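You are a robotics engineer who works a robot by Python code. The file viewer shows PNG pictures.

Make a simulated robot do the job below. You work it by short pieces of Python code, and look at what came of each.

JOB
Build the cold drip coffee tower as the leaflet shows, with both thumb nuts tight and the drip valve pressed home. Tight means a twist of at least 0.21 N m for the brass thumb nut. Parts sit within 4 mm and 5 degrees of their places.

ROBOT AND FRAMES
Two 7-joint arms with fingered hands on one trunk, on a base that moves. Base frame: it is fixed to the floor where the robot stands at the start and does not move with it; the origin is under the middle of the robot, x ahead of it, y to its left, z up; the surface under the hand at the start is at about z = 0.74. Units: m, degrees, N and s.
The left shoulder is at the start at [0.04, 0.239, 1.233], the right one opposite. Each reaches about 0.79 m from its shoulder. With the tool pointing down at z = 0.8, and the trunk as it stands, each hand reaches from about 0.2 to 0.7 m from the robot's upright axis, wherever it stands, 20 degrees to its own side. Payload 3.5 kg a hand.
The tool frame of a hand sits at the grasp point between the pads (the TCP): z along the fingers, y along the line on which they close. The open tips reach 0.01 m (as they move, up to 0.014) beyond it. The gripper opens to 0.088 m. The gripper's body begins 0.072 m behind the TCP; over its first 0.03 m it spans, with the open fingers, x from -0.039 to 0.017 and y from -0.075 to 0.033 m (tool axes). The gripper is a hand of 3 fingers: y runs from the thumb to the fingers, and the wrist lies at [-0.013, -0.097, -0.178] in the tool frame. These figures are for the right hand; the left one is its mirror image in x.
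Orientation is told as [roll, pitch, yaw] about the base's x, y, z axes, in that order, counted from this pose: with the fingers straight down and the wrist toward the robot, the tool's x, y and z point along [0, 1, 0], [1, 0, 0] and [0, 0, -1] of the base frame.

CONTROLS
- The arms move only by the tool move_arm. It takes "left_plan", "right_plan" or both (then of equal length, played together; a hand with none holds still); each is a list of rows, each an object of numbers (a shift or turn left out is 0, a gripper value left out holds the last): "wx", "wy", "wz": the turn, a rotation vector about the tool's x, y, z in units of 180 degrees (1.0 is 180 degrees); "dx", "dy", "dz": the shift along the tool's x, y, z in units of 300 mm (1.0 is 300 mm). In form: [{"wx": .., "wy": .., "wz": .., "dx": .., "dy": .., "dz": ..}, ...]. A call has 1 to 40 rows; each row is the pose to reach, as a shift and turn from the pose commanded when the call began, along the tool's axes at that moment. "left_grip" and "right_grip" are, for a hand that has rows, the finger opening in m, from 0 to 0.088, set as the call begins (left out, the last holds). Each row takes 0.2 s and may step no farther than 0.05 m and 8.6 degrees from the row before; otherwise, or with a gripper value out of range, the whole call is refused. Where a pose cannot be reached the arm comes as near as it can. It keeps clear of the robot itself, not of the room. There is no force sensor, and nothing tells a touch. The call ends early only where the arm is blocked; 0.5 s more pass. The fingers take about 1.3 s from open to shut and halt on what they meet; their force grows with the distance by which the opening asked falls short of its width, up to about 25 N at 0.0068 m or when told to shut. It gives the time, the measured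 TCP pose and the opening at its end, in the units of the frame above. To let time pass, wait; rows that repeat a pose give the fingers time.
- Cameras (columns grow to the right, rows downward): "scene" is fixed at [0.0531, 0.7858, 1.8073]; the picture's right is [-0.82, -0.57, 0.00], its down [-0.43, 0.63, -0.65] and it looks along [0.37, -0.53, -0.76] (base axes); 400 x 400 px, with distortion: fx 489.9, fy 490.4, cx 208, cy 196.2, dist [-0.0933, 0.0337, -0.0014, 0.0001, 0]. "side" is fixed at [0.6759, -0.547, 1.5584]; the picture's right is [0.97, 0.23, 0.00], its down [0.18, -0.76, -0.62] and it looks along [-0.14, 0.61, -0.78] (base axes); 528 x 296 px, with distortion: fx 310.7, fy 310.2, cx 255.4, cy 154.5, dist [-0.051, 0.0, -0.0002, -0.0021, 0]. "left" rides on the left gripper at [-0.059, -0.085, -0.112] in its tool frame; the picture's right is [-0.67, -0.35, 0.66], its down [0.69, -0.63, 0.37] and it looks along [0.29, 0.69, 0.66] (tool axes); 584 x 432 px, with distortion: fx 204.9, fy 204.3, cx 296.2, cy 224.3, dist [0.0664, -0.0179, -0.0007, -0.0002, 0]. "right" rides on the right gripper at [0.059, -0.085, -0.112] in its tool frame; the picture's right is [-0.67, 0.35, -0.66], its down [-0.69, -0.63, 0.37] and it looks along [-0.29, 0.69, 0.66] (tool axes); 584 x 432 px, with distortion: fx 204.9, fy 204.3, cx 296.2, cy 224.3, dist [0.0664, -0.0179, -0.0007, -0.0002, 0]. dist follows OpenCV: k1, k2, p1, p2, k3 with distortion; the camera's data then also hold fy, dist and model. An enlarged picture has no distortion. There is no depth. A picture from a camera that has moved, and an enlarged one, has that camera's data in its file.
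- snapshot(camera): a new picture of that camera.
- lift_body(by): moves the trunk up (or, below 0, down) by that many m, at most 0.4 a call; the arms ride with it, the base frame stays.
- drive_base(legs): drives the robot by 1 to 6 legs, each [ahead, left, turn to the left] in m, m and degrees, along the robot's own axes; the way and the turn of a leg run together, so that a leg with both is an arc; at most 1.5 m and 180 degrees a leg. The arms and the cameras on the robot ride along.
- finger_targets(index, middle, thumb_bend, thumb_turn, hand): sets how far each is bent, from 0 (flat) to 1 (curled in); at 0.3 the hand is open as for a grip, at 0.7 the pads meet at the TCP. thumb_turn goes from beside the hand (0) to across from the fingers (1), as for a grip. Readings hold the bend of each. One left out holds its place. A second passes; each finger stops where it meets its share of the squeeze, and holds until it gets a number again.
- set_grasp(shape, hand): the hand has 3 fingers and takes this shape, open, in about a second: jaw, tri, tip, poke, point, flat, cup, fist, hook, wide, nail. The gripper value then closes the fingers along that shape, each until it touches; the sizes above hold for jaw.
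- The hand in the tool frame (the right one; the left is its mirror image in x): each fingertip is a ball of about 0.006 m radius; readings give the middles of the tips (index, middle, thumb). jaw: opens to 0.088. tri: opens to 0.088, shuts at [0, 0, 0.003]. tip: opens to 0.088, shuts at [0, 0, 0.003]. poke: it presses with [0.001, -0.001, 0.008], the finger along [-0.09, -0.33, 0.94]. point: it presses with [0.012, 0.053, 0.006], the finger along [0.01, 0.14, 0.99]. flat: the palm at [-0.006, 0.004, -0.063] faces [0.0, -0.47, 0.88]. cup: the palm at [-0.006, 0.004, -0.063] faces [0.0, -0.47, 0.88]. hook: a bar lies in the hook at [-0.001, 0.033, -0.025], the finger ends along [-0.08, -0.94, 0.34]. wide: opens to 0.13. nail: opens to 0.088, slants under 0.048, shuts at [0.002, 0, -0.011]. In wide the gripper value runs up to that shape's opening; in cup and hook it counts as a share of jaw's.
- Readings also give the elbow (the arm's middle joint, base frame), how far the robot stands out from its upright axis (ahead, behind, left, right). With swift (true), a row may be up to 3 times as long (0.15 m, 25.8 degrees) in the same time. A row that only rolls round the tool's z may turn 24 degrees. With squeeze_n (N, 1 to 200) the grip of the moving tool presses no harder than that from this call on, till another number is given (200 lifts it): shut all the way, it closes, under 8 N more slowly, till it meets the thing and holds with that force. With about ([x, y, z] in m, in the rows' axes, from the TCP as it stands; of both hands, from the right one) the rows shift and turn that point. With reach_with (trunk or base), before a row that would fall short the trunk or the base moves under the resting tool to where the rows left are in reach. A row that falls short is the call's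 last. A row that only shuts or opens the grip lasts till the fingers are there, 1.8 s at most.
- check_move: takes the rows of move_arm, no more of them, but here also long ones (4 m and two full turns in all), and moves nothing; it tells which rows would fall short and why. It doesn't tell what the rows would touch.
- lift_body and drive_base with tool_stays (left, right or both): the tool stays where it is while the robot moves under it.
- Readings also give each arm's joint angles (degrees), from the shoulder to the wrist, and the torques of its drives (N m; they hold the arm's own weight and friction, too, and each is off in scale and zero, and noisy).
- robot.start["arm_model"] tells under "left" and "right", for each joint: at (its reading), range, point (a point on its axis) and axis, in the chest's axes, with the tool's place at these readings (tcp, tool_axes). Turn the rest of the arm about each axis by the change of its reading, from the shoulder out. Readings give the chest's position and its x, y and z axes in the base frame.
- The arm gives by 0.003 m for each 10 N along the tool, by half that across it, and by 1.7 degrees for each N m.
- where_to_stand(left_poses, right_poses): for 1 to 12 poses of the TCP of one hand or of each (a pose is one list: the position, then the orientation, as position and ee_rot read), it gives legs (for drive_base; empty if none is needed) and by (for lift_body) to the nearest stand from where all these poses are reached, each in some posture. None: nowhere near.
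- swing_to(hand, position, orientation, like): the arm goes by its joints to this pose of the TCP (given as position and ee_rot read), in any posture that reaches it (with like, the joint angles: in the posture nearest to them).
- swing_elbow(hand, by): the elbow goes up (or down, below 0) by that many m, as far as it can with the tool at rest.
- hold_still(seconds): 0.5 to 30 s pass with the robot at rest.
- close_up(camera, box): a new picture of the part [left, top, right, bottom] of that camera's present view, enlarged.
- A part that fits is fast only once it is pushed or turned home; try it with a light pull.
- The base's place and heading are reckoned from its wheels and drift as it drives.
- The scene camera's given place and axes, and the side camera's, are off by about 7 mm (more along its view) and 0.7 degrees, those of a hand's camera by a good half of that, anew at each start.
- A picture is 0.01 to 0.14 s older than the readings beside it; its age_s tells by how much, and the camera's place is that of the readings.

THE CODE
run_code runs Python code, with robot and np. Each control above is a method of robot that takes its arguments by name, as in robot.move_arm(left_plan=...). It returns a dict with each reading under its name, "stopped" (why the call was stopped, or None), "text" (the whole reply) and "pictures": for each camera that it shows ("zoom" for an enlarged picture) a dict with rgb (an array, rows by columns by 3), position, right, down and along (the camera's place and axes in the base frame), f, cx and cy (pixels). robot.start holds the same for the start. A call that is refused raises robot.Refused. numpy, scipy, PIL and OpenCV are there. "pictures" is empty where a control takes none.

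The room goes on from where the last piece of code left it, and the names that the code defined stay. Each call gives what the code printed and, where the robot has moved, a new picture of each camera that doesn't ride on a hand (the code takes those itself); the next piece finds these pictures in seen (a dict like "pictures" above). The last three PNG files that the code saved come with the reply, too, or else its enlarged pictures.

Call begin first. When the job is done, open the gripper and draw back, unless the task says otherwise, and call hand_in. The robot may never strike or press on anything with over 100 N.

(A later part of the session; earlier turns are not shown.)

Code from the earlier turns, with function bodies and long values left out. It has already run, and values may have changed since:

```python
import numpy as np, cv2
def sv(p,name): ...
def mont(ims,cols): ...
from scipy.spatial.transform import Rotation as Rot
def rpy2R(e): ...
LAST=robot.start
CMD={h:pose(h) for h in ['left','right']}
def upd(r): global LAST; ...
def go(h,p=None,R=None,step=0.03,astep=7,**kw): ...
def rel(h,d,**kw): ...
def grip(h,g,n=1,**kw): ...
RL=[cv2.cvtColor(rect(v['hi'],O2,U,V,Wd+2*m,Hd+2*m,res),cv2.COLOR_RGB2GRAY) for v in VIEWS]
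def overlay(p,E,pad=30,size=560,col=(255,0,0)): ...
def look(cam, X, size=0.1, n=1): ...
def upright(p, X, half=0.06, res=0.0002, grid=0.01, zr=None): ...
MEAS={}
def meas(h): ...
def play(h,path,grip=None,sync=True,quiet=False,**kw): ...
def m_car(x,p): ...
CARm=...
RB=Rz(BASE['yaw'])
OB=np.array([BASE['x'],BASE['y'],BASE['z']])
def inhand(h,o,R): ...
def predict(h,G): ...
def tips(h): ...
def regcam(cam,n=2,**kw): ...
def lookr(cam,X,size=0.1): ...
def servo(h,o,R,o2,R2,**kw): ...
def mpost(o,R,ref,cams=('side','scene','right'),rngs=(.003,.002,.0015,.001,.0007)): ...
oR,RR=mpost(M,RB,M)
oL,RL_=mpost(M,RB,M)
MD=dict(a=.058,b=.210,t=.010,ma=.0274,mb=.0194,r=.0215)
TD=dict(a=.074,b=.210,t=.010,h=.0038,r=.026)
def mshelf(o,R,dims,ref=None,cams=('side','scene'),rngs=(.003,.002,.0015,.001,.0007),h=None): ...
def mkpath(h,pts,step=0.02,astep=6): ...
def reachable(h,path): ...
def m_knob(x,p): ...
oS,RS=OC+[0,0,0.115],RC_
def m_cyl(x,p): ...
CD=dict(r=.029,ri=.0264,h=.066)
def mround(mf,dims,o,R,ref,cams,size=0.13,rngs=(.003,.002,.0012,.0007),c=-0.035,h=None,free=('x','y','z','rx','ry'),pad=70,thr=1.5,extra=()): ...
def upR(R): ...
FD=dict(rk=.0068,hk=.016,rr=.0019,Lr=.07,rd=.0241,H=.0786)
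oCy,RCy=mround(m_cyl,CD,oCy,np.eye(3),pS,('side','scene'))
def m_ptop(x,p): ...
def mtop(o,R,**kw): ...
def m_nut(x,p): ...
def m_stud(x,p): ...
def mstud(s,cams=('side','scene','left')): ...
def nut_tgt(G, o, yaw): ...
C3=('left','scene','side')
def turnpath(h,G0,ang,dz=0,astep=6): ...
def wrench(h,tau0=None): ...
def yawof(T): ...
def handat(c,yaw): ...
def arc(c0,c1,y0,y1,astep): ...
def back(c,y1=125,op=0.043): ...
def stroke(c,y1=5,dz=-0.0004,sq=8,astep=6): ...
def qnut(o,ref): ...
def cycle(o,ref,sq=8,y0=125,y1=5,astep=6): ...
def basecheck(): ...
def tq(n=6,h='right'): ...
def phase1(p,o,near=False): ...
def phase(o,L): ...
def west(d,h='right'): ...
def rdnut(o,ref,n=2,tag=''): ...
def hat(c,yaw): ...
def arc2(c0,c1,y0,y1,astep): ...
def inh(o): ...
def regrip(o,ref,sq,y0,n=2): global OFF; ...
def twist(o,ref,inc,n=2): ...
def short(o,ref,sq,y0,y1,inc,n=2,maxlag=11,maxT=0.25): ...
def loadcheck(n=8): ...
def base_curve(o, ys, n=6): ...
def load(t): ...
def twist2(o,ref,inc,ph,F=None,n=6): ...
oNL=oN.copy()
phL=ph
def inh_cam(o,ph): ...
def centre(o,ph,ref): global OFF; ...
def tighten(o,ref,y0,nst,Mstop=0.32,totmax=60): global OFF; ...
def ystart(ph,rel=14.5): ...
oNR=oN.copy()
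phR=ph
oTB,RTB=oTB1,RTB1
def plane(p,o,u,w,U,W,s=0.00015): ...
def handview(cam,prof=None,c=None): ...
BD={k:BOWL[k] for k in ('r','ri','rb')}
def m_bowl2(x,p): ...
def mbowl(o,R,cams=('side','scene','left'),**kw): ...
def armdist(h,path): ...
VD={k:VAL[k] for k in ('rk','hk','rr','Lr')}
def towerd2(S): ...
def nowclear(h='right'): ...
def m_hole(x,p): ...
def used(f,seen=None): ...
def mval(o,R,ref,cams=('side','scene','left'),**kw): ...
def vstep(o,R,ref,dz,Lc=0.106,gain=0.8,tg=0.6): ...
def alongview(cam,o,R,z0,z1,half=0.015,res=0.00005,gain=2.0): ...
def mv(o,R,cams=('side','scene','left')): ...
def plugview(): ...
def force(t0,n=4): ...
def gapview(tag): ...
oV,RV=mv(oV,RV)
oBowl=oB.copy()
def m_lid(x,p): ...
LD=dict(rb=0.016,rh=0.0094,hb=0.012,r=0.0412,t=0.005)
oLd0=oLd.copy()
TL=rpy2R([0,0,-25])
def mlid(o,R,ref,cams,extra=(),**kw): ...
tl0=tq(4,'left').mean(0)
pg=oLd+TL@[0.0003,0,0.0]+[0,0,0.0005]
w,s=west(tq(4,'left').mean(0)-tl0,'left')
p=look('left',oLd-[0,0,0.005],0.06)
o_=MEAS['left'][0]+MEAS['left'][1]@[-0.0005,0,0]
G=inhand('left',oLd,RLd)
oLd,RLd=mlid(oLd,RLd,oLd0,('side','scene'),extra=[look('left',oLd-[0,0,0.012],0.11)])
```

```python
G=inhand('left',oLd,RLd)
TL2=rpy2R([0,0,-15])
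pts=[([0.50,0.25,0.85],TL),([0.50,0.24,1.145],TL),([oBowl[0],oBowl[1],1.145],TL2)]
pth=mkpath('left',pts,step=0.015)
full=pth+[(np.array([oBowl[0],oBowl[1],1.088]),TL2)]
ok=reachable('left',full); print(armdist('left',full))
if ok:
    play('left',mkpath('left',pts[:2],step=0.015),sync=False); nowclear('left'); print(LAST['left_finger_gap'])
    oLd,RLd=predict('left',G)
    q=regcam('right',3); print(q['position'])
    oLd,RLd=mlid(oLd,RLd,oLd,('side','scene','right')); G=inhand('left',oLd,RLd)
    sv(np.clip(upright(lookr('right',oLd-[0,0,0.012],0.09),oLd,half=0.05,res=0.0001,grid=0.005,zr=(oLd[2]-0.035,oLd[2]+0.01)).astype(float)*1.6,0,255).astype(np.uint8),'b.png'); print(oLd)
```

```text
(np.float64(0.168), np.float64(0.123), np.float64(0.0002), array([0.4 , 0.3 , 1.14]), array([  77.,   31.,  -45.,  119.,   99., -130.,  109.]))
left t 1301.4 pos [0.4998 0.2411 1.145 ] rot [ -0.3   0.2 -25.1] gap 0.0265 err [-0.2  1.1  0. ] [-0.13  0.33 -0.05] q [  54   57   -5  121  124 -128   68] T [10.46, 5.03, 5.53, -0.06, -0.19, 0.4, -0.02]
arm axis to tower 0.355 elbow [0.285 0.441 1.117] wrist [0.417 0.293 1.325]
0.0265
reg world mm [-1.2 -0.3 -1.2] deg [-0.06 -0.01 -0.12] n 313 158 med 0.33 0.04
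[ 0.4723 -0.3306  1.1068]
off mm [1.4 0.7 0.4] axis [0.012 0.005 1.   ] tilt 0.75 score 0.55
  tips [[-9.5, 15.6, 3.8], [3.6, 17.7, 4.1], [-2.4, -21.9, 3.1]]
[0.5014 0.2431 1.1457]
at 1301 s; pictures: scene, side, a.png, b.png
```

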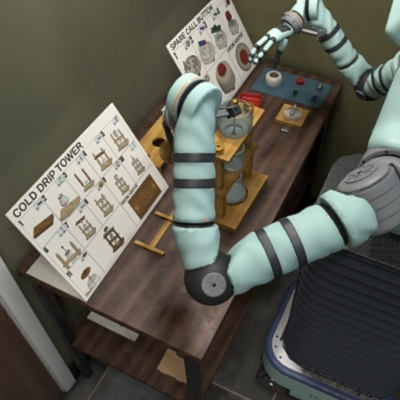

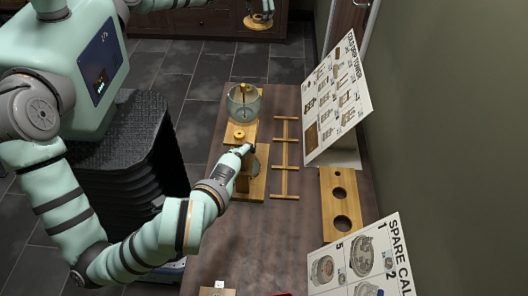

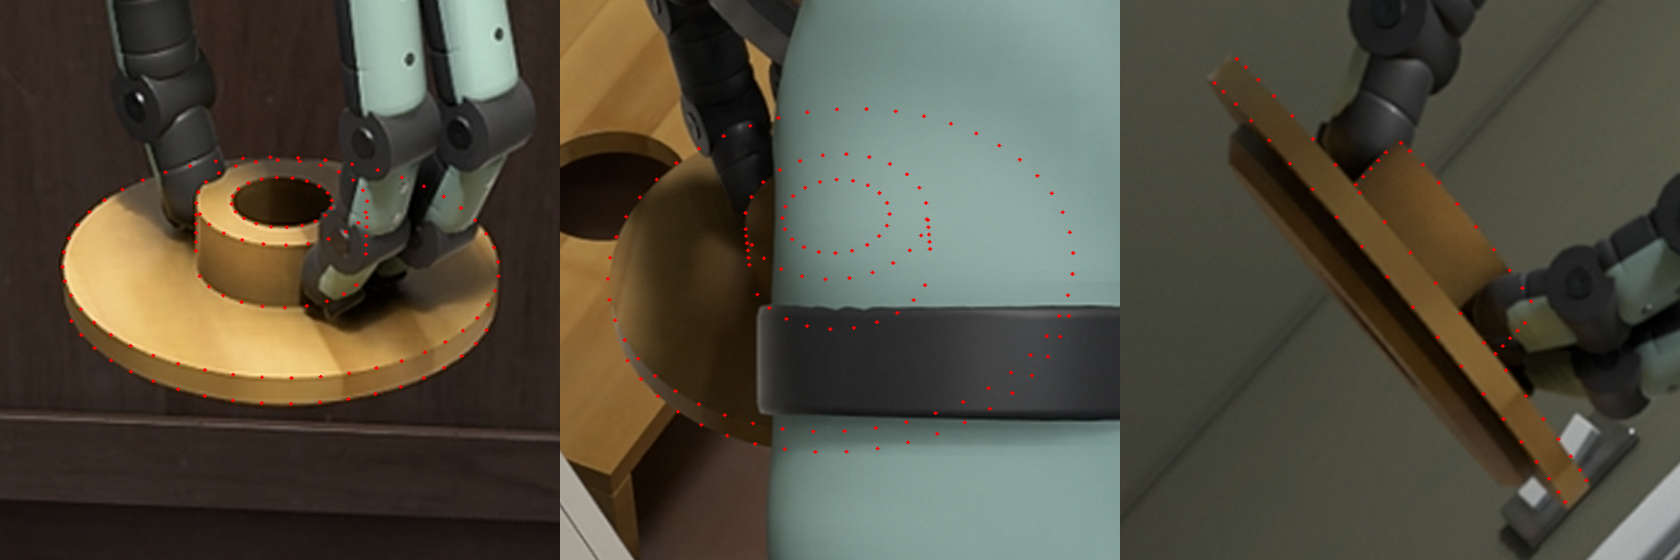

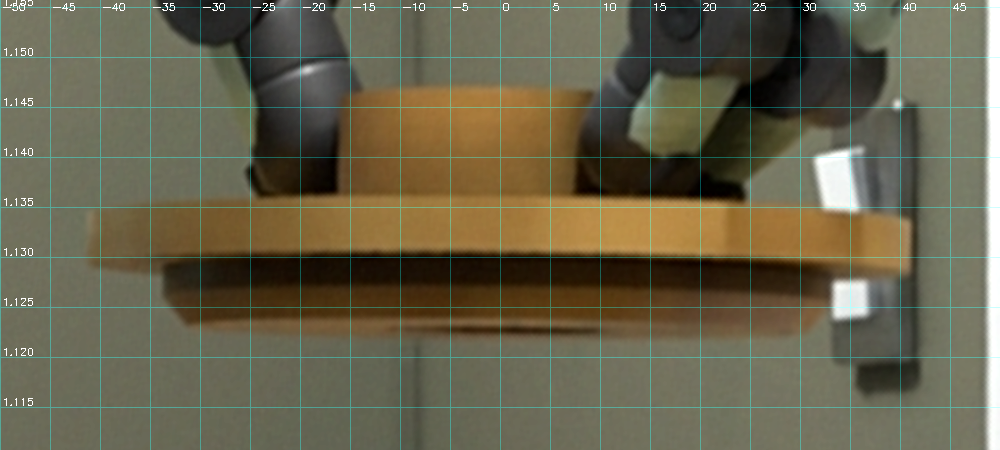

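```python
oV,RV=mround(m_knob,VD,oV,RV,oV,('side','scene','right'),rngs=(.003,.002,.001,.0006),size=0.15,c=-0.05,pad=30)
oB,RBw=mbowl(oBowl,np.eye(3),cams=('side','scene','right')); oBowl=oB.copy(); print(oV,oBowl)
CT=0.5*(oV+oBowl); LSEAT=np.array([CT[0],CT[1],oBowl[2]+0.017])
play('left',mkpath('left',[([CT[0],CT[1],1.145],TL2)],step=0.015),sync=False); nowclear('left')
oLd,RLd=predict('left',G)
oLd,RLd=mlid(oLd,RLd,LSEAT,('side','scene','right'))
tg=LSEAT+[0,0,0.039]
servo('left',oLd,RLd,tg,upR(RLd),step=0.006)
oLd,RLd=mlid(tg,upR(RLd),LSEAT,('side','scene','right'),pad=60)
```

```text
off mm [-0.1  0.  -0.2] axis [-0.001 -0.005  1.   ] tilt 0.29 score 0.59
off mm [ 0.4  0.7 -0.2] axis [ 0.001 -0.001  1.   ] tilt 0.08 score 0.67
  spigot off [  0.4   0.7 -11.5]
[0.5162 0.008  1.0988] [0.5162 0.0084 1.0716]
left t 1305.7 pos [0.5163 0.0093 1.1441] rot [ -0.3   0.2 -14.8] gap 0.0264 err [ 0.1  1.1 -0.9] [-0.27  0.25  0.16] q [  87   34  -43  117  110 -130  112] T [12.41, 3.11, 6.51, -0.65, -0.34, 0.15, 0.03]
arm axis to tower 0.237 elbow [0.407 0.302 1.192] wrist [0.424 0.047 1.323]
off mm [ 0.6  2.7 55.9] axis [0.01  0.015 1.   ] tilt 1.0 score 0.52
  tips [[-8.6, 16.3, 3.5], [4.5, 18.4, 3.8], [-1.0, -21.4, 3.0]]
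left t 1306.7 pos [0.5165 0.0064 1.1284] rot [  0.4  -0.4 -14.9] gap 0.0264 err [0.9 0.9 0.3] [-0.55  0.03  0.13] q [  85   34  -45  118  107 -130  112] T [12.8, 2.4, 6.34, -0.81, -0.25, 0.08, 0.01]
off mm [-0.2  0.7 40.2] axis [-0.003  0.003  1.   ] tilt 0.24 score 0.5
  tips [[-9.3, 17.4, 3.6], [3.8, 19.5, 3.9], [-1.7, -20.3, 3.1]]
at 1307 s; pictures: scene, side, a.png
```

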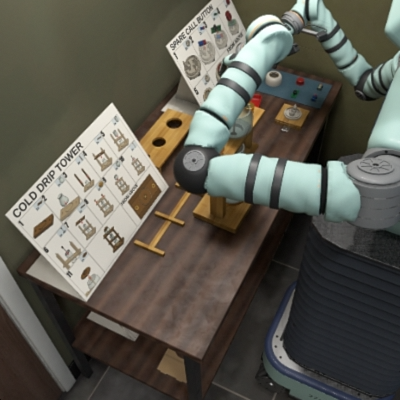

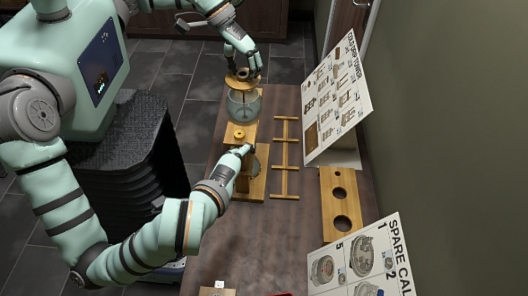

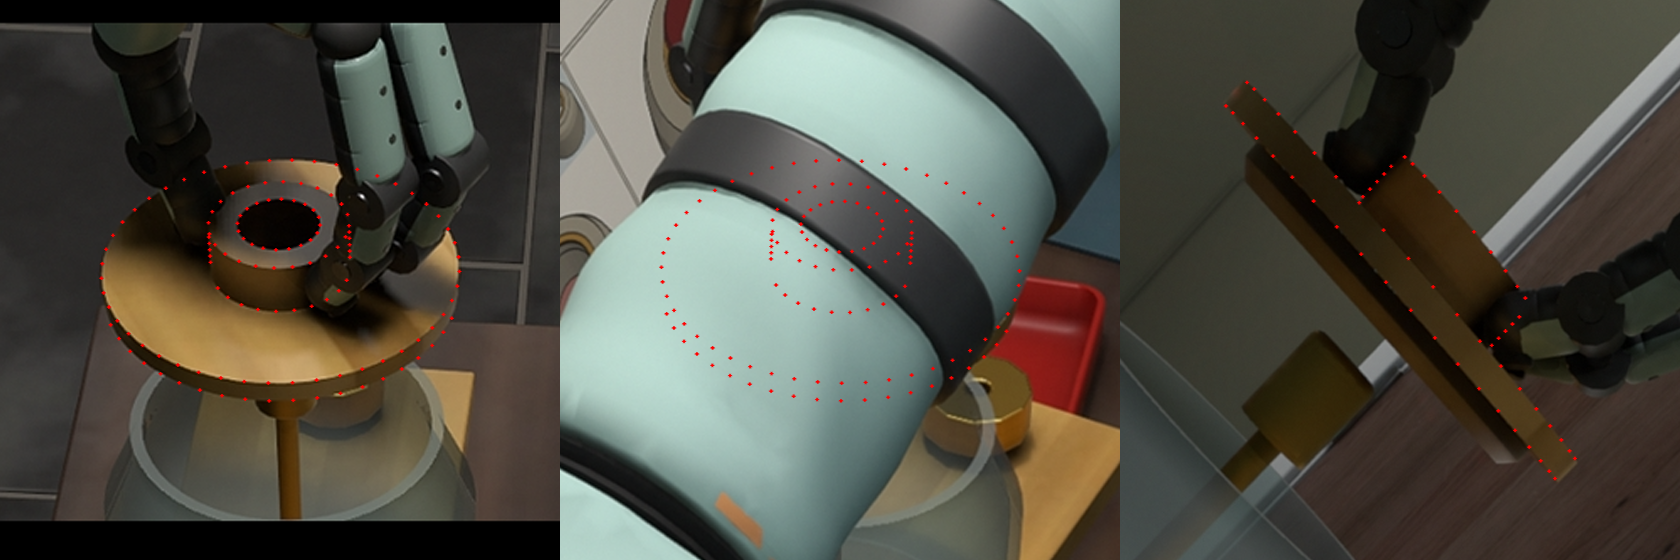

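```python
for dz in (0.031,0.020,0.009,0.003):
    tg=LSEAT+[0,0,dz]; tg[:2]=oLd[:2]+0.6*(LSEAT-oLd)[:2]
    R2=Rot.from_rotvec(0.5*np.cross(RLd[:,2],[0,0,1.])).as_matrix()@RLd
    servo('left',oLd,RLd,tg,R2,step=0.004,quiet=True); meas('left')
    oLd,RLd=mlid(tg,R2,LSEAT,('side','right'),pad=60)
    if oLd[2]-tg[2]>0.003 or RLd[2,2]<0.998: break
```

```text
off mm [ 0.5  0.4 30.7] axis [-0.004  0.005  1.   ] tilt 0.36 score 0.82
  tips [[-10.0, 16.6, 3.1], [3.1, 18.7, 3.4], [-3.1, -20.9, 1.8]]
off mm [-0.6  0.5 20. ] axis [0.002 0.008 1.   ] tilt 0.45 score 0.73
  tips [[-8.8, 16.5, 3.9], [4.3, 18.6, 4.2], [-1.9, -21.0, 2.6]]
off mm [-0.9 -0.   9.2] axis [-0.     0.008  1.   ] tilt 0.44 score 0.68
  tips [[-8.1, 15.6, 3.6], [5.0, 17.7, 3.9], [-1.2, -21.9, 2.3]]
off mm [ 0.  -0.7  3.1] axis [-0.004  0.004  1.   ] tilt 0.36 score 0.65
  tips [[-8.4, 16.4, 4.6], [4.7, 18.5, 4.9], [-1.5, -21.1, 3.3]]
at 1310 s; pictures: scene, side, a.png
```

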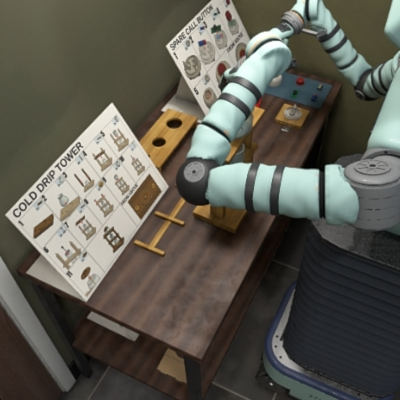

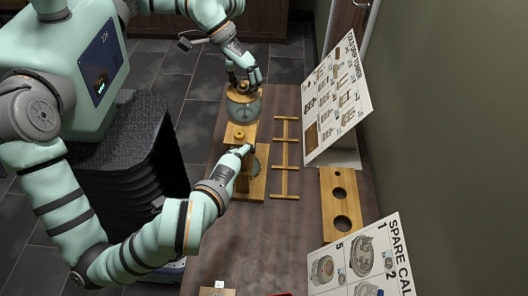

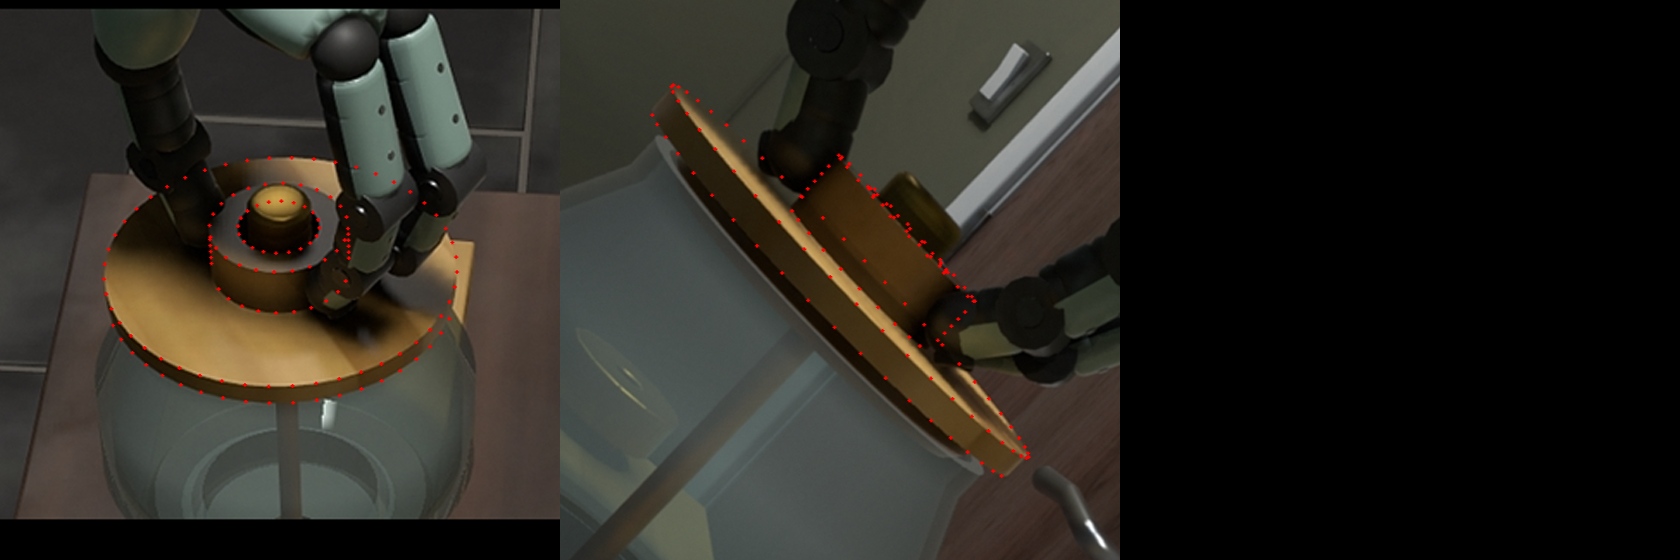

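```python
go('left',CMD['left'][0]+[0,0.0004,-0.0034],sync=False,step=0.002)
oLd,RLd=mlid(LSEAT,np.eye(3),LSEAT,('side','right'),pad=60)
if oLd[2]-LSEAT[2]<0.001:
    grip('left',0.046); upd(robot.hold_still(seconds=0.5)); print(LAST['left_finger_gap'])
    rel('left',[0,0,0.045],step=0.008)
    oLd,RLd=mlid(oLd,RLd,LSEAT,('side','right'),pad=60)
```

```text
left t 1311.2 pos [0.5161 0.0071 1.0882] rot [  1.3  -0.1 -14.9] gap 0.0266 err [-0.2  2.1  0.6] [-0.22 -0.02  0.12] q [  78   31  -46  120  100 -130  111] T [12.88, 1.94, 6.42, -0.64, -0.21, 0.07, -0.02]
off mm [ 0.4  0.  -0.1] axis [-0.001  0.002  1.   ] tilt 0.15 score 0.64
  tips [[-8.2, 16.1, 3.5], [4.9, 18.2, 3.8], [-0.4, -19.9, 2.5]]
left t 1312.9 pos [0.5156 0.0072 1.088 ] rot [  1.3  -0.  -14.9] gap 0.0432 err [-0.7  2.2  0.5] [-0.2   0.03  0.1 ] q [  79   31  -46  120  100 -130  111] T [12.26, 2.31, 6.12, -0.06, -0.37, 0.11, -0.03]
0.0446
left t 1315.0 pos [0.5171 0.007  1.1338] rot [  1.4  -0.2 -14.9] gap 0.0452 err [0.8 1.9 1.3] [-0.23 -0.17  0.12] q [  86   33  -45  117  108 -131  113] T [12.52, 3.04, 6.27, -0.43, -0.28, 0.2, -0.02]
off mm [ 0.6  0.1 -0. ] axis [-0.001  0.003  1.   ] tilt 0.18 score 0.76
  tips [[-8.3, 29.6, -42.7], [6.9, 29.6, -42.1], [-0.5, -29.8, -43.6]]
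at 1315 s; pictures: scene, side, a.png
```

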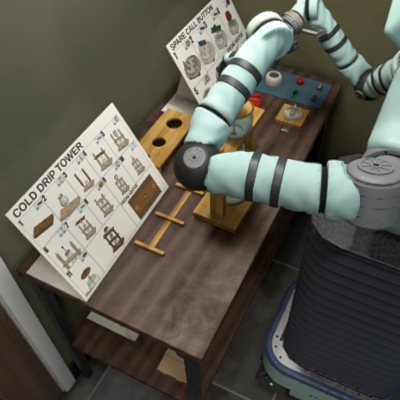

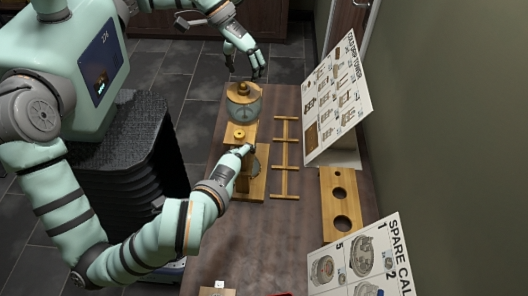

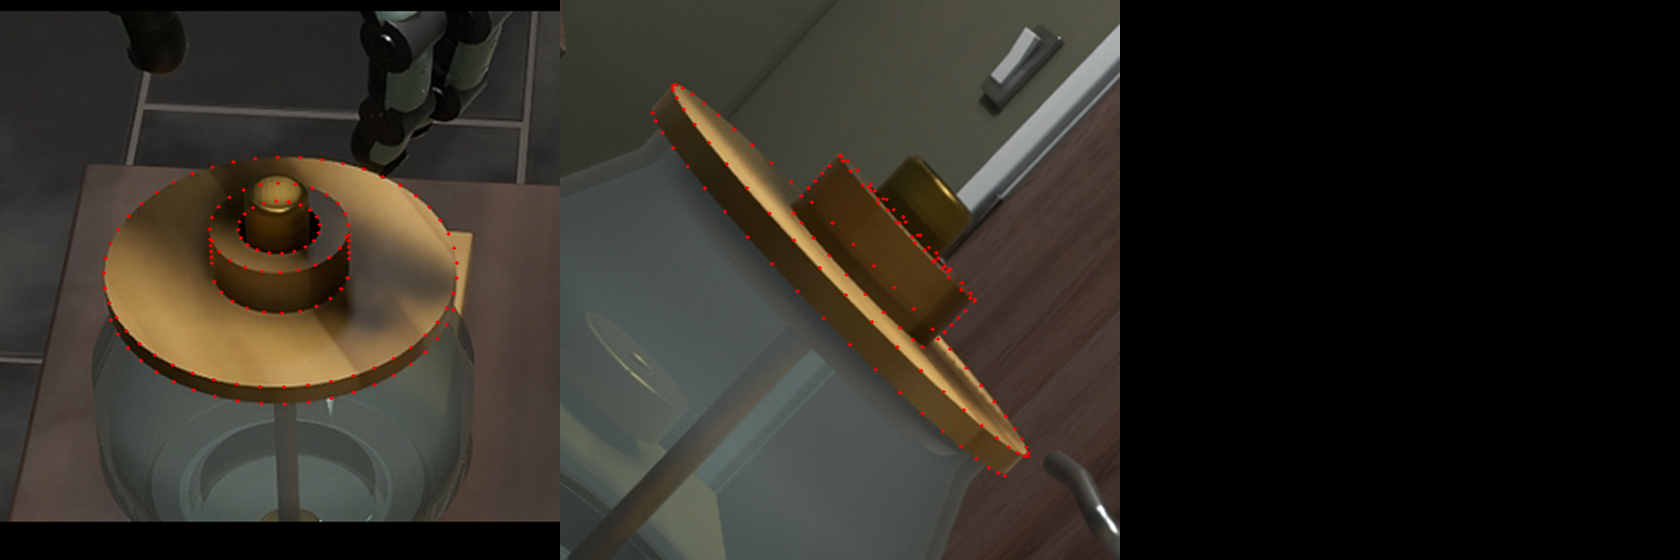

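```python
pth=mkpath('left',[([0.50,0.22,1.15],[0,0,-25]),([0.45,0.30,1.08],[0,-12,-38]),([0.41,0.30,0.96],[0,-28,-45])],step=0.025,astep=6)
ok=reachable('left',pth); print(armdist('left',pth))
if ok: play('left',pth,grip=0.085); nowclear('left')
pth=mkpath('right',[([0.50,-0.30,1.04],[0,-28,60]),([0.45,-0.30,0.98],[0,-28,50])],step=0.025,astep=6)
ok=reachable('right',pth); print(armdist('right',pth))
if ok: play('right',pth); nowclear()
upd(robot.hold_still(seconds=3))
q=regcam('left',3); q=regcam('right',3)
L=[lookr(c,[OB+[0,0,0.0],OB+[0,0,0.33]],0.16) for c in ('side','scene','left','right')]
sv(mont([p['rgb'] for p in L],2),'c.png')
```

```text
(np.float64(0.244), np.float64(0.172), np.float64(0.0), array([0.13, 0.28, 0.89]), array([   8.,   12.,   40.,  126.,  126., -130.,    0.]))
left t 1320.0 pos [0.4084 0.3002 0.9596] rot [ -0.4 -27.9 -44.7] gap 0.0801 err [-1.6  0.2 -0.4] [-0.18  0.35  0.13] q [   8   12   40  126  126 -130    0] T [5.42, 4.68, 1.73, 3.67, 0.32, 0.66, 0.02]
arm axis to tower 0.354 elbow [0.127 0.283 0.893] wrist [0.297 0.428 1.074]
(np.float64(0.278), np.float64(0.316), np.float64(0.0), array([ 0.13, -0.4 ,  0.91]), array([  -9.,   20.,   39.,  139.,  116., -103.,   -4.]))
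right t 1322.3 pos [ 0.4523 -0.3001  0.9794] rot [  0.1 -27.5  50. ] gap 0.0872 err [ 2.3 -0.1 -0.6] [-0.31  0.34  0.01] q [  -8   20   39  138  116 -104   -3] T [1.51, 5.24, 2.26, 3.34, 0.31, 0.38, 0.14]
arm axis to tower 0.375 elbow [ 0.134 -0.404  0.911] wrist [ 0.352 -0.438  1.094]
reg world mm [ 0.6  0.5 -0.6] deg [0.11 0.07 0.13] n 328 106 med 0.32 0.06
reg world mm [-1.8 -1.2 -0.6] deg [-0.07  0.08 -0.08] n 344 84 med 0.38 0.13
at 1325 s; pictures: scene, side, c.png
```

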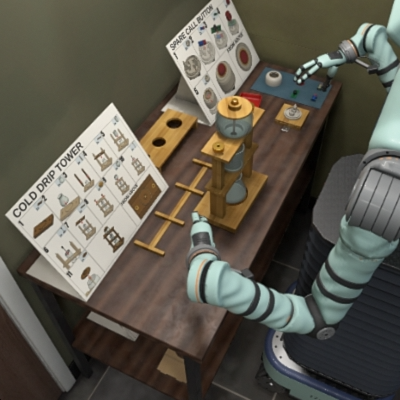

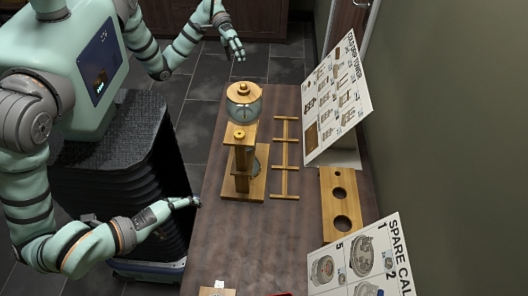

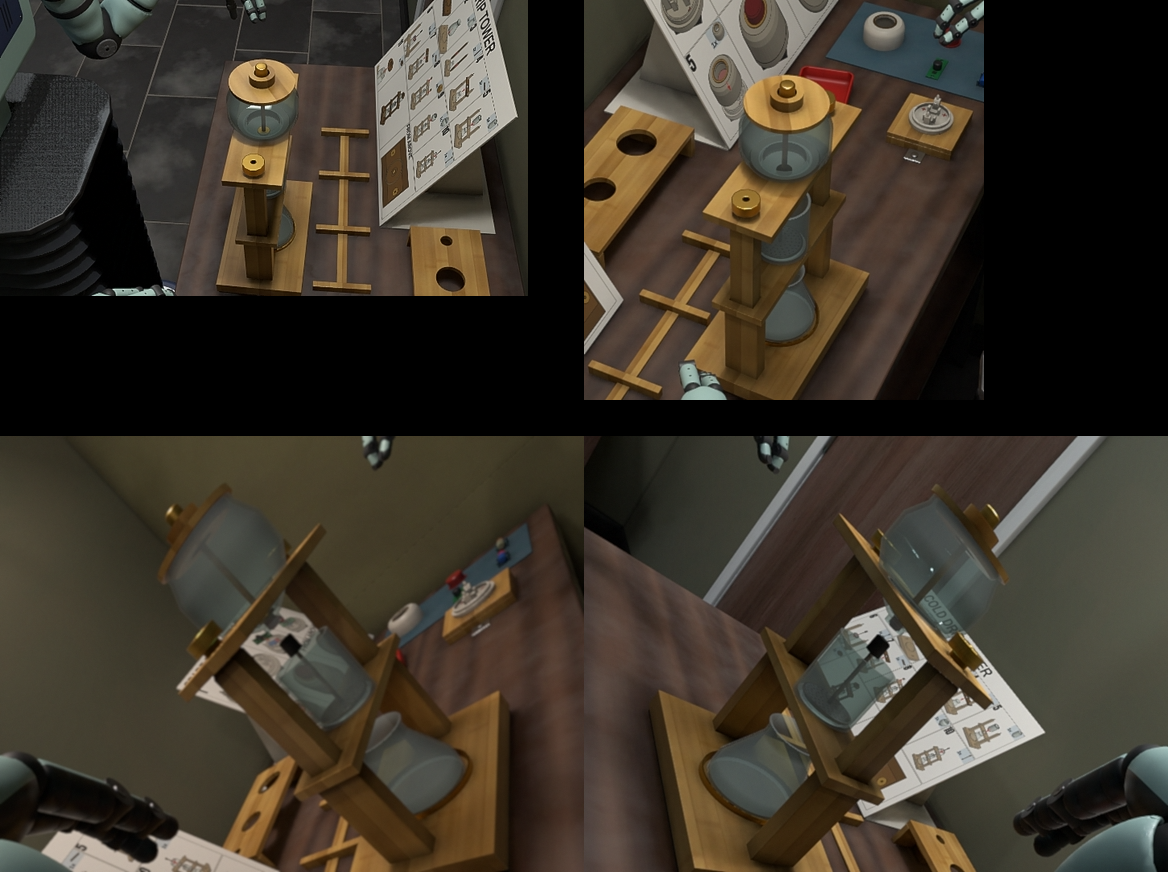

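```python
C4=('side','scene','left','right')
basecheck()
print('top board'); mshelf(oTB,RTB,TD,OB,cams=('side','scene','left'))
print('mid shelf'); mshelf(oS,RB,MD,OB,cams=('side','scene','left'))
for nm,o_,s in (('left post',oL,1),('right post',oR,-1)):
    print(nm); 
    try: mpost(o_,RL if (s==1 and 'RL' in globals()) else (RR if (s==-1 and 'RR' in globals()) else RB),OB+RB@[0,s*0.085,0],cams=('side','scene','left','right'))
    except Exception as e: print(e)
print('cylinder'); mround(m_cyl,CD,oCy,np.eye(3),OB,('scene','left','right'))
print('bowl'); mround(m_bowl2,BD,oBowl,np.eye(3),OB,C4,size=0.14,c=-0.045)
print('valve'); mround(m_knob,VD,oV,RV,OB,C4,size=0.15,c=-0.05)
print('lid'); mround(m_lid,LD,oLd,RLd,OB,C4,size=0.11,c=-0.012)
print(CARm); print(FD)
for nm,o_,ph_ in (('left nut',oNL,phL),('right nut',oNR,phR)):
    L=[lookr(c,o_+[0,0,-0.006],0.05) for c in C3]; print(nm,phase(o_,L),'was',ph_)
s0=robot.start['pictures']; ims=[]
for c in ('scene','side'):
    now=robot.snapshot(camera=c)['pictures'][c]['rgb']; ims.append(np.hstack([cv2.resize(s0[c]['rgb'],None,fx=1.6,fy=1.6),cv2.resize(now,None,fx=1.6,fy=1.6)]))
sv(ims[0],'b.png'); sv(ims[1],'c.png')
```

```text
base shift mm -0.09 0.18 deg -0.09
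top board
shelf off mm [ -0.2   0.1 238.5] deg [0.53 1.06 0.06] score 0.36
mid shelf
shelf off mm [  0.2  -0.1 114.9] deg [ 0.02 -0.04 -0.11] score 0.26
left post
unsupported operand type(s) for @: 'list' and 'list'
right post
post off mm [ 0.  -0.6 -2.2] tenon tip [  0.   -0.6 -20.2] deg [-0.06 -0.02 -0.93] score 0.23
cylinder
off mm [  1.2  -0.3 181.5] axis [-0.003 -0.002  1.   ] tilt 0.19 score 0.49
bowl
off mm [  0.9  -0.6 306.3] axis [ 0.008 -0.017  1.   ] tilt 1.07 score 0.27
valve
off mm [  1.   0. 333.] axis [ 0.005 -0.003  1.   ] tilt 0.34 score 0.35
lid
off mm [  0.9   0.4 322.7] axis [-0.003  0.004  1.   ] tilt 0.27 score 0.71
{'x': np.float64(0.6245194281998634), 'y': np.float64(-0.2700995690058378), 'z': 0.7382, 'R0': array([[1., 0., 0.],
       [0., 1., 0.],
       [0., 0., 1.]]), 'h': np.float64(0.07799560371468785), 'r': np.float64(0.02707748292845175), 'rb': np.float64(0.04080301147908411), 'r1': np.float64(0.040039564460955454), 'r2': np.float64(0.02554955689230115)}
{'rk': 0.0068, 'hk': 0.016, 'rr': 0.0019, 'Lr': 0.07, 'rd': 0.0241, 'H': 0.0786}
left nut (np.float64(24.9), [(np.float64(25.3), np.float64(0.063)), (np.float64(18.1), np.float64(0.006))]) was 24.6
right nut (np.float64(26.7), [(np.float64(28.6), np.float64(0.011)), (np.float64(26.5), np.float64(0.078))]) was 26.2
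at 1325 s; pictures: a.png, b.png, c.png
```

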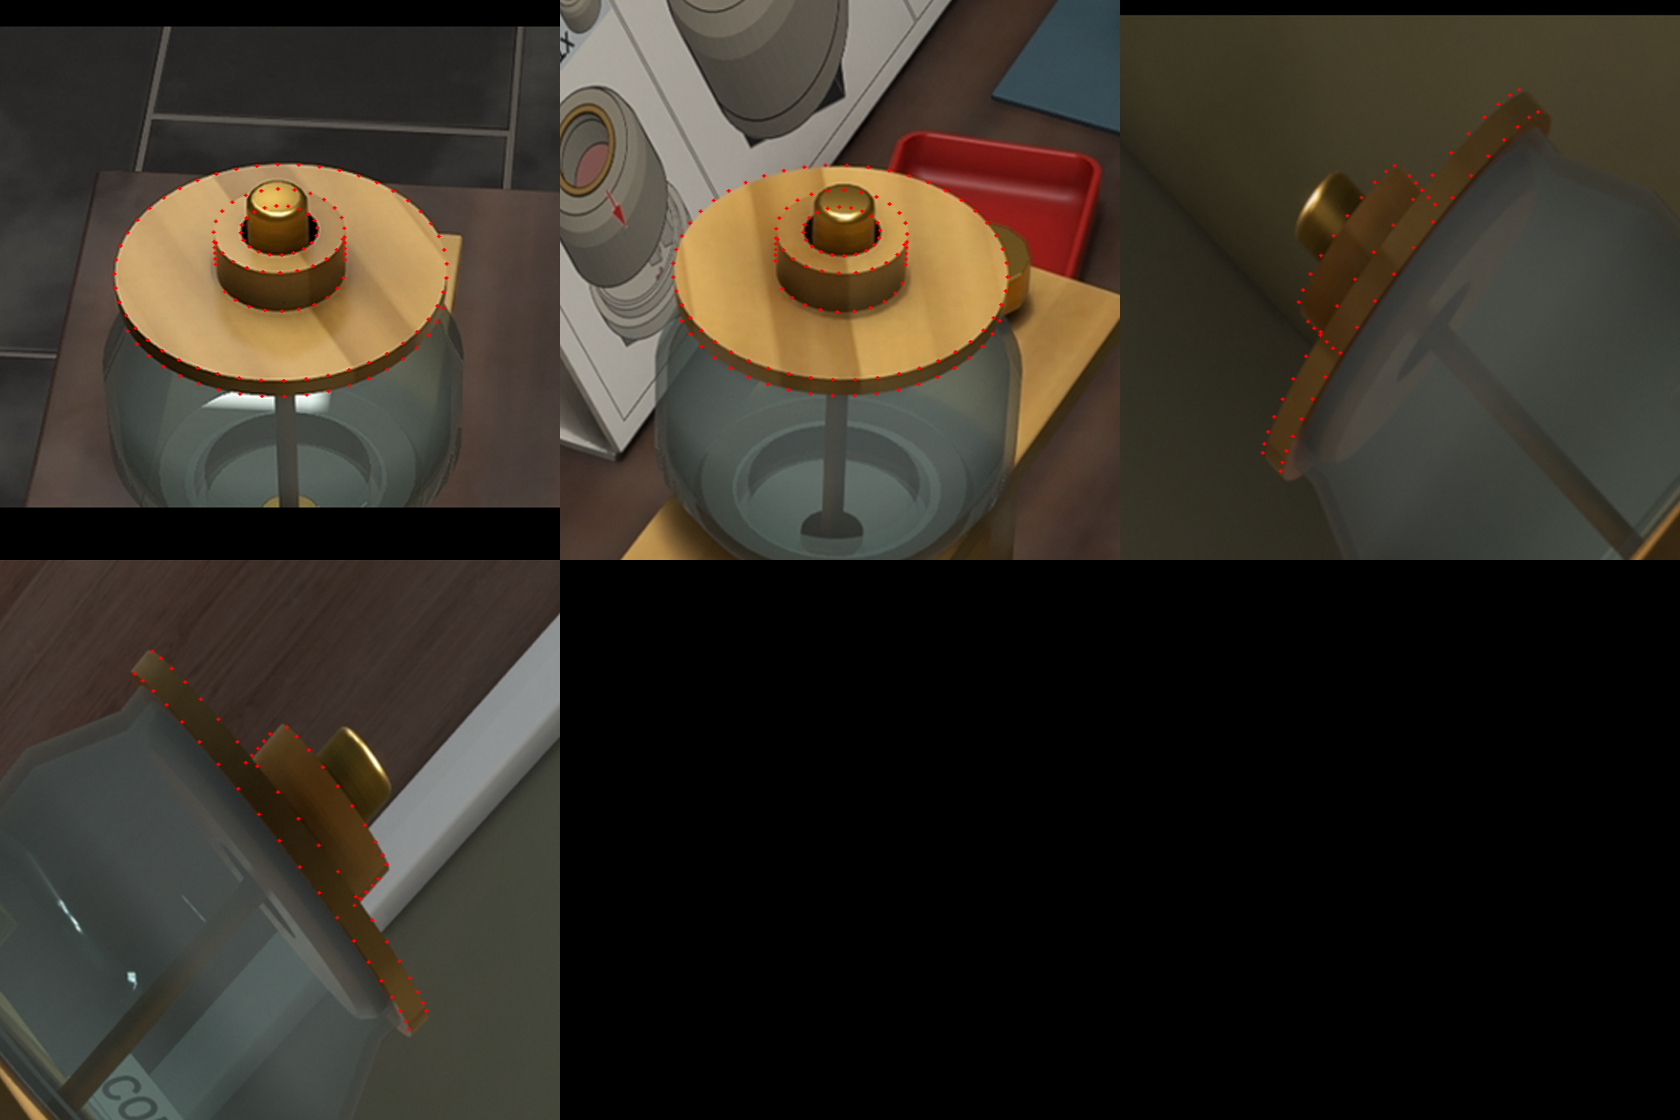

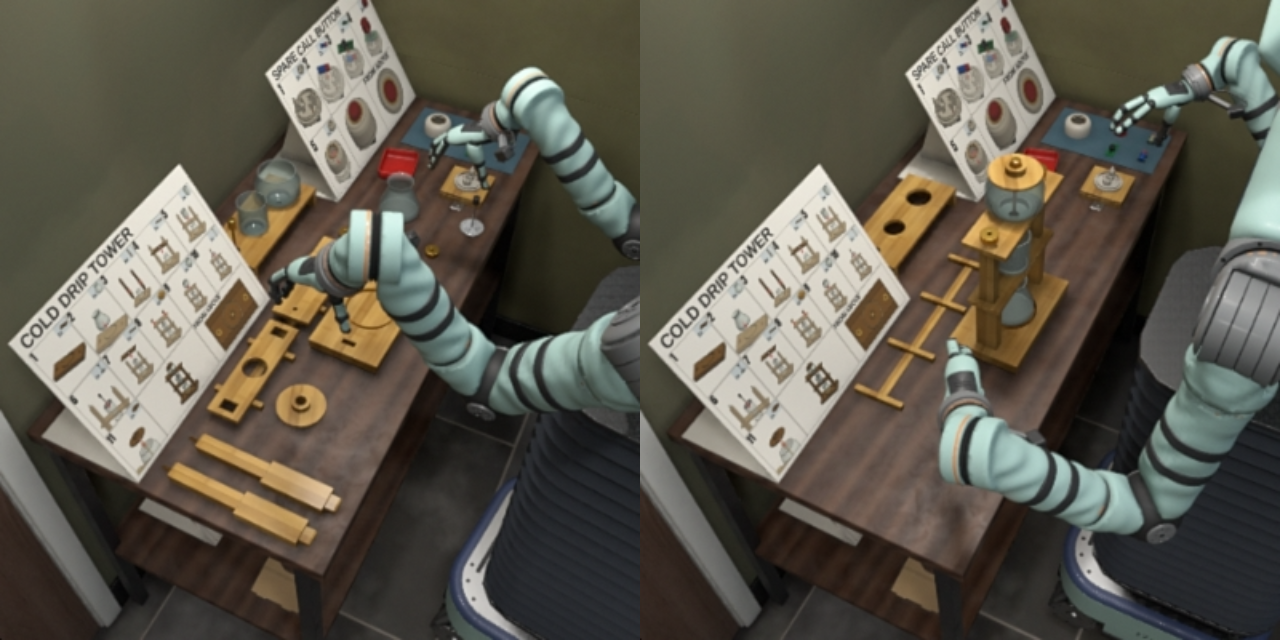

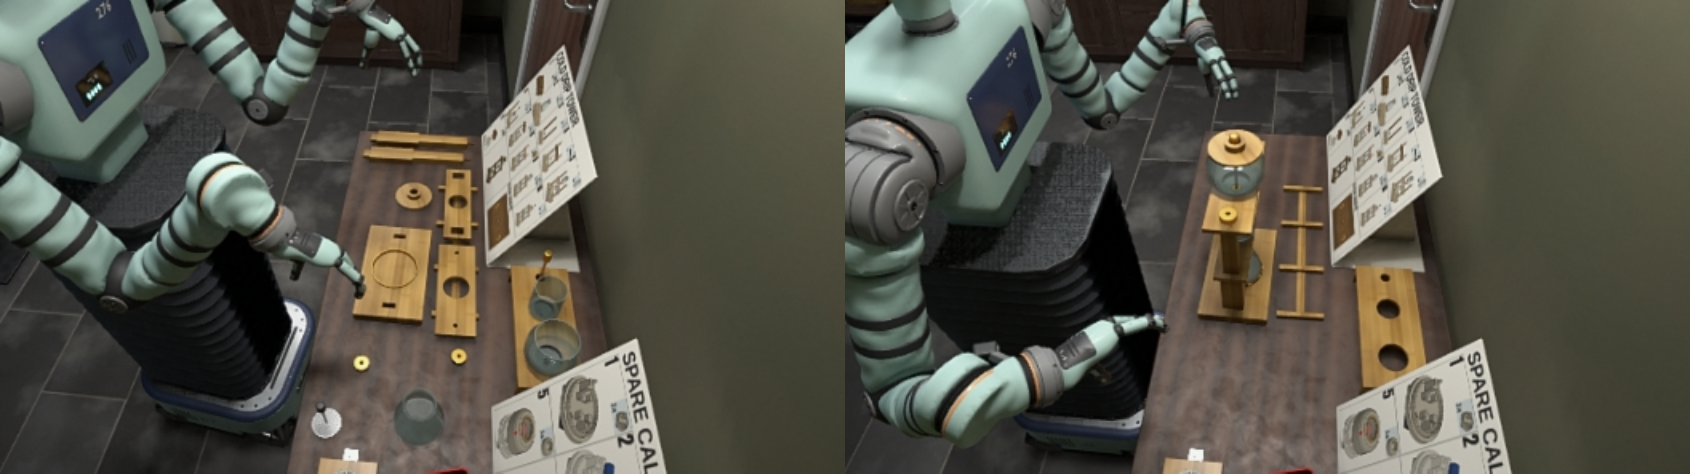

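```python
CDm={k:CARm[k] for k in ('h','r','rb','r1','r2')}
print('carafe'); oc,Rc=mround(m_car,CDm,OB.copy(),np.eye(3),OB,('scene','left','right'),size=0.12,c=0.035,pad=30)
import shutil
L=[lookr(c,OB+[0,0,0.035],0.12) for c in ('scene','left','right')]
xc=dict(x=oc[0],y=oc[1],z=oc[2],rx=0,ry=0,R0=Rc,**CDm); A1=[overlay(p,m_car(xc,p),pad=30,size=480) for p in L]
print('filter'); of,Rf=mround(m_knob,FD,np.array([oCy[0],oCy[1],0.9666]),np.eye(3),OB,('scene','left','right'),size=0.12,c=-0.04,thr=2.5)
print('  disc',((of-0.0786*Rf[:,2]-OB)*1000).round(1))
L=[lookr(c,of+[0,0,-0.04],0.12) for c in ('scene','left','right')]
xf_=dict(x=of[0],y=of[1],z=of[2],rx=0,ry=0,R0=Rf,**FD); A2=[overlay(p,m_knob(xf_,p),pad=50,size=480) for p in L]
sv(mont(A1+A2,3),'b.png')
for nm,s in (('left post',1),('right post',-1)):
    print(nm); ref=OB+RB@[0,s*0.085,0]; mpost(ref.copy(),RB,ref,cams=('scene','left') if s==1 else ('side','right'),rngs=(.0015,.001,.0007))
p=look('scene',[[0.70,0.09,0.745],[0.84,0.10,1.0],[0.78,0.5,1.0],[0.64,0.49,0.745]],0.02); sv(cv2.resize(p['rgb'],None,fx=2,fy=2),'c.png')
```

```text
carafe
off mm [0.7 0.3 0.1] axis [0.003 0.003 1.   ] tilt 0.22 score 0.39
filter
off mm [  2.3   0.5 200.6] axis [-0.     0.004  1.   ] tilt 0.21 score 0.44
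  disc [  2.3   0.2 122. ]
left post
post off mm [ 1.  -1.3 -0.8] tenon tip [  1.   -1.4 -18.8] deg [-0.29 -0.2  -1.78] score 0.37
right post
post off mm [-0.2 -0.7  1. ] tenon tip [ -0.2  -0.7 -17. ] deg [-0.08  0.04 -0.6 ] score 0.33
at 1325 s; pictures: b.png, a.png, c.png
```

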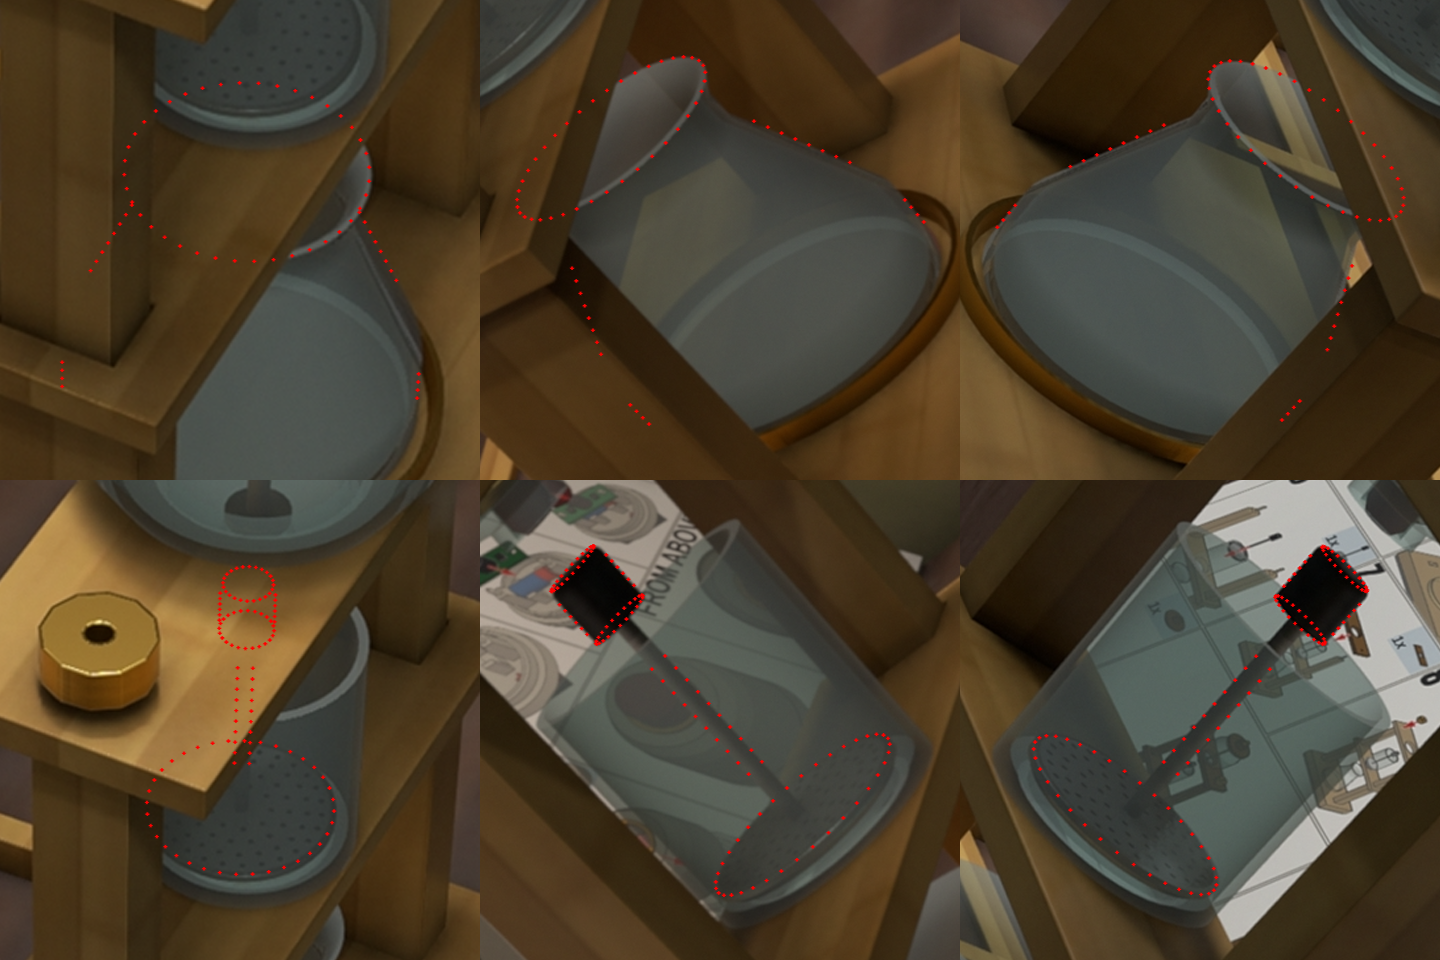

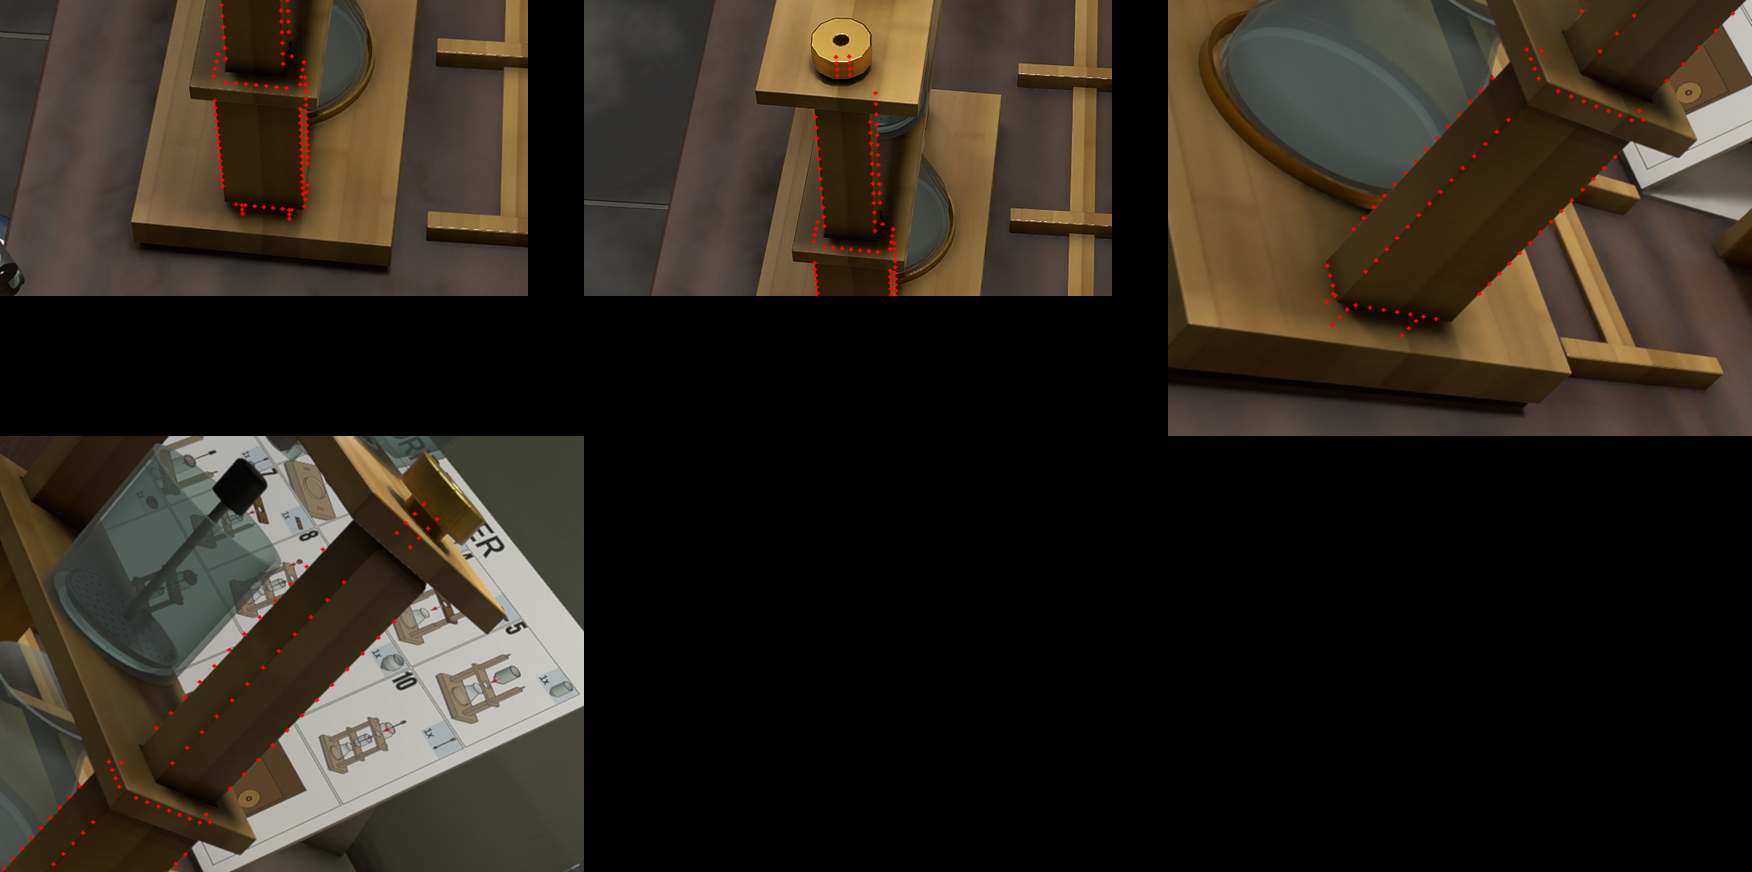

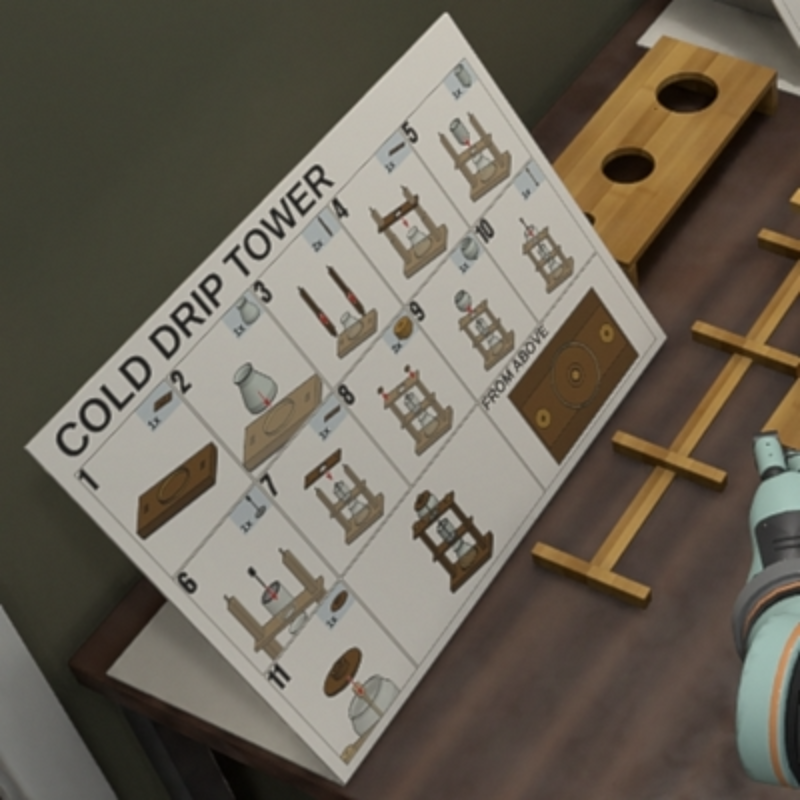

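Request:
hand_in()

```text
Handed in.
```

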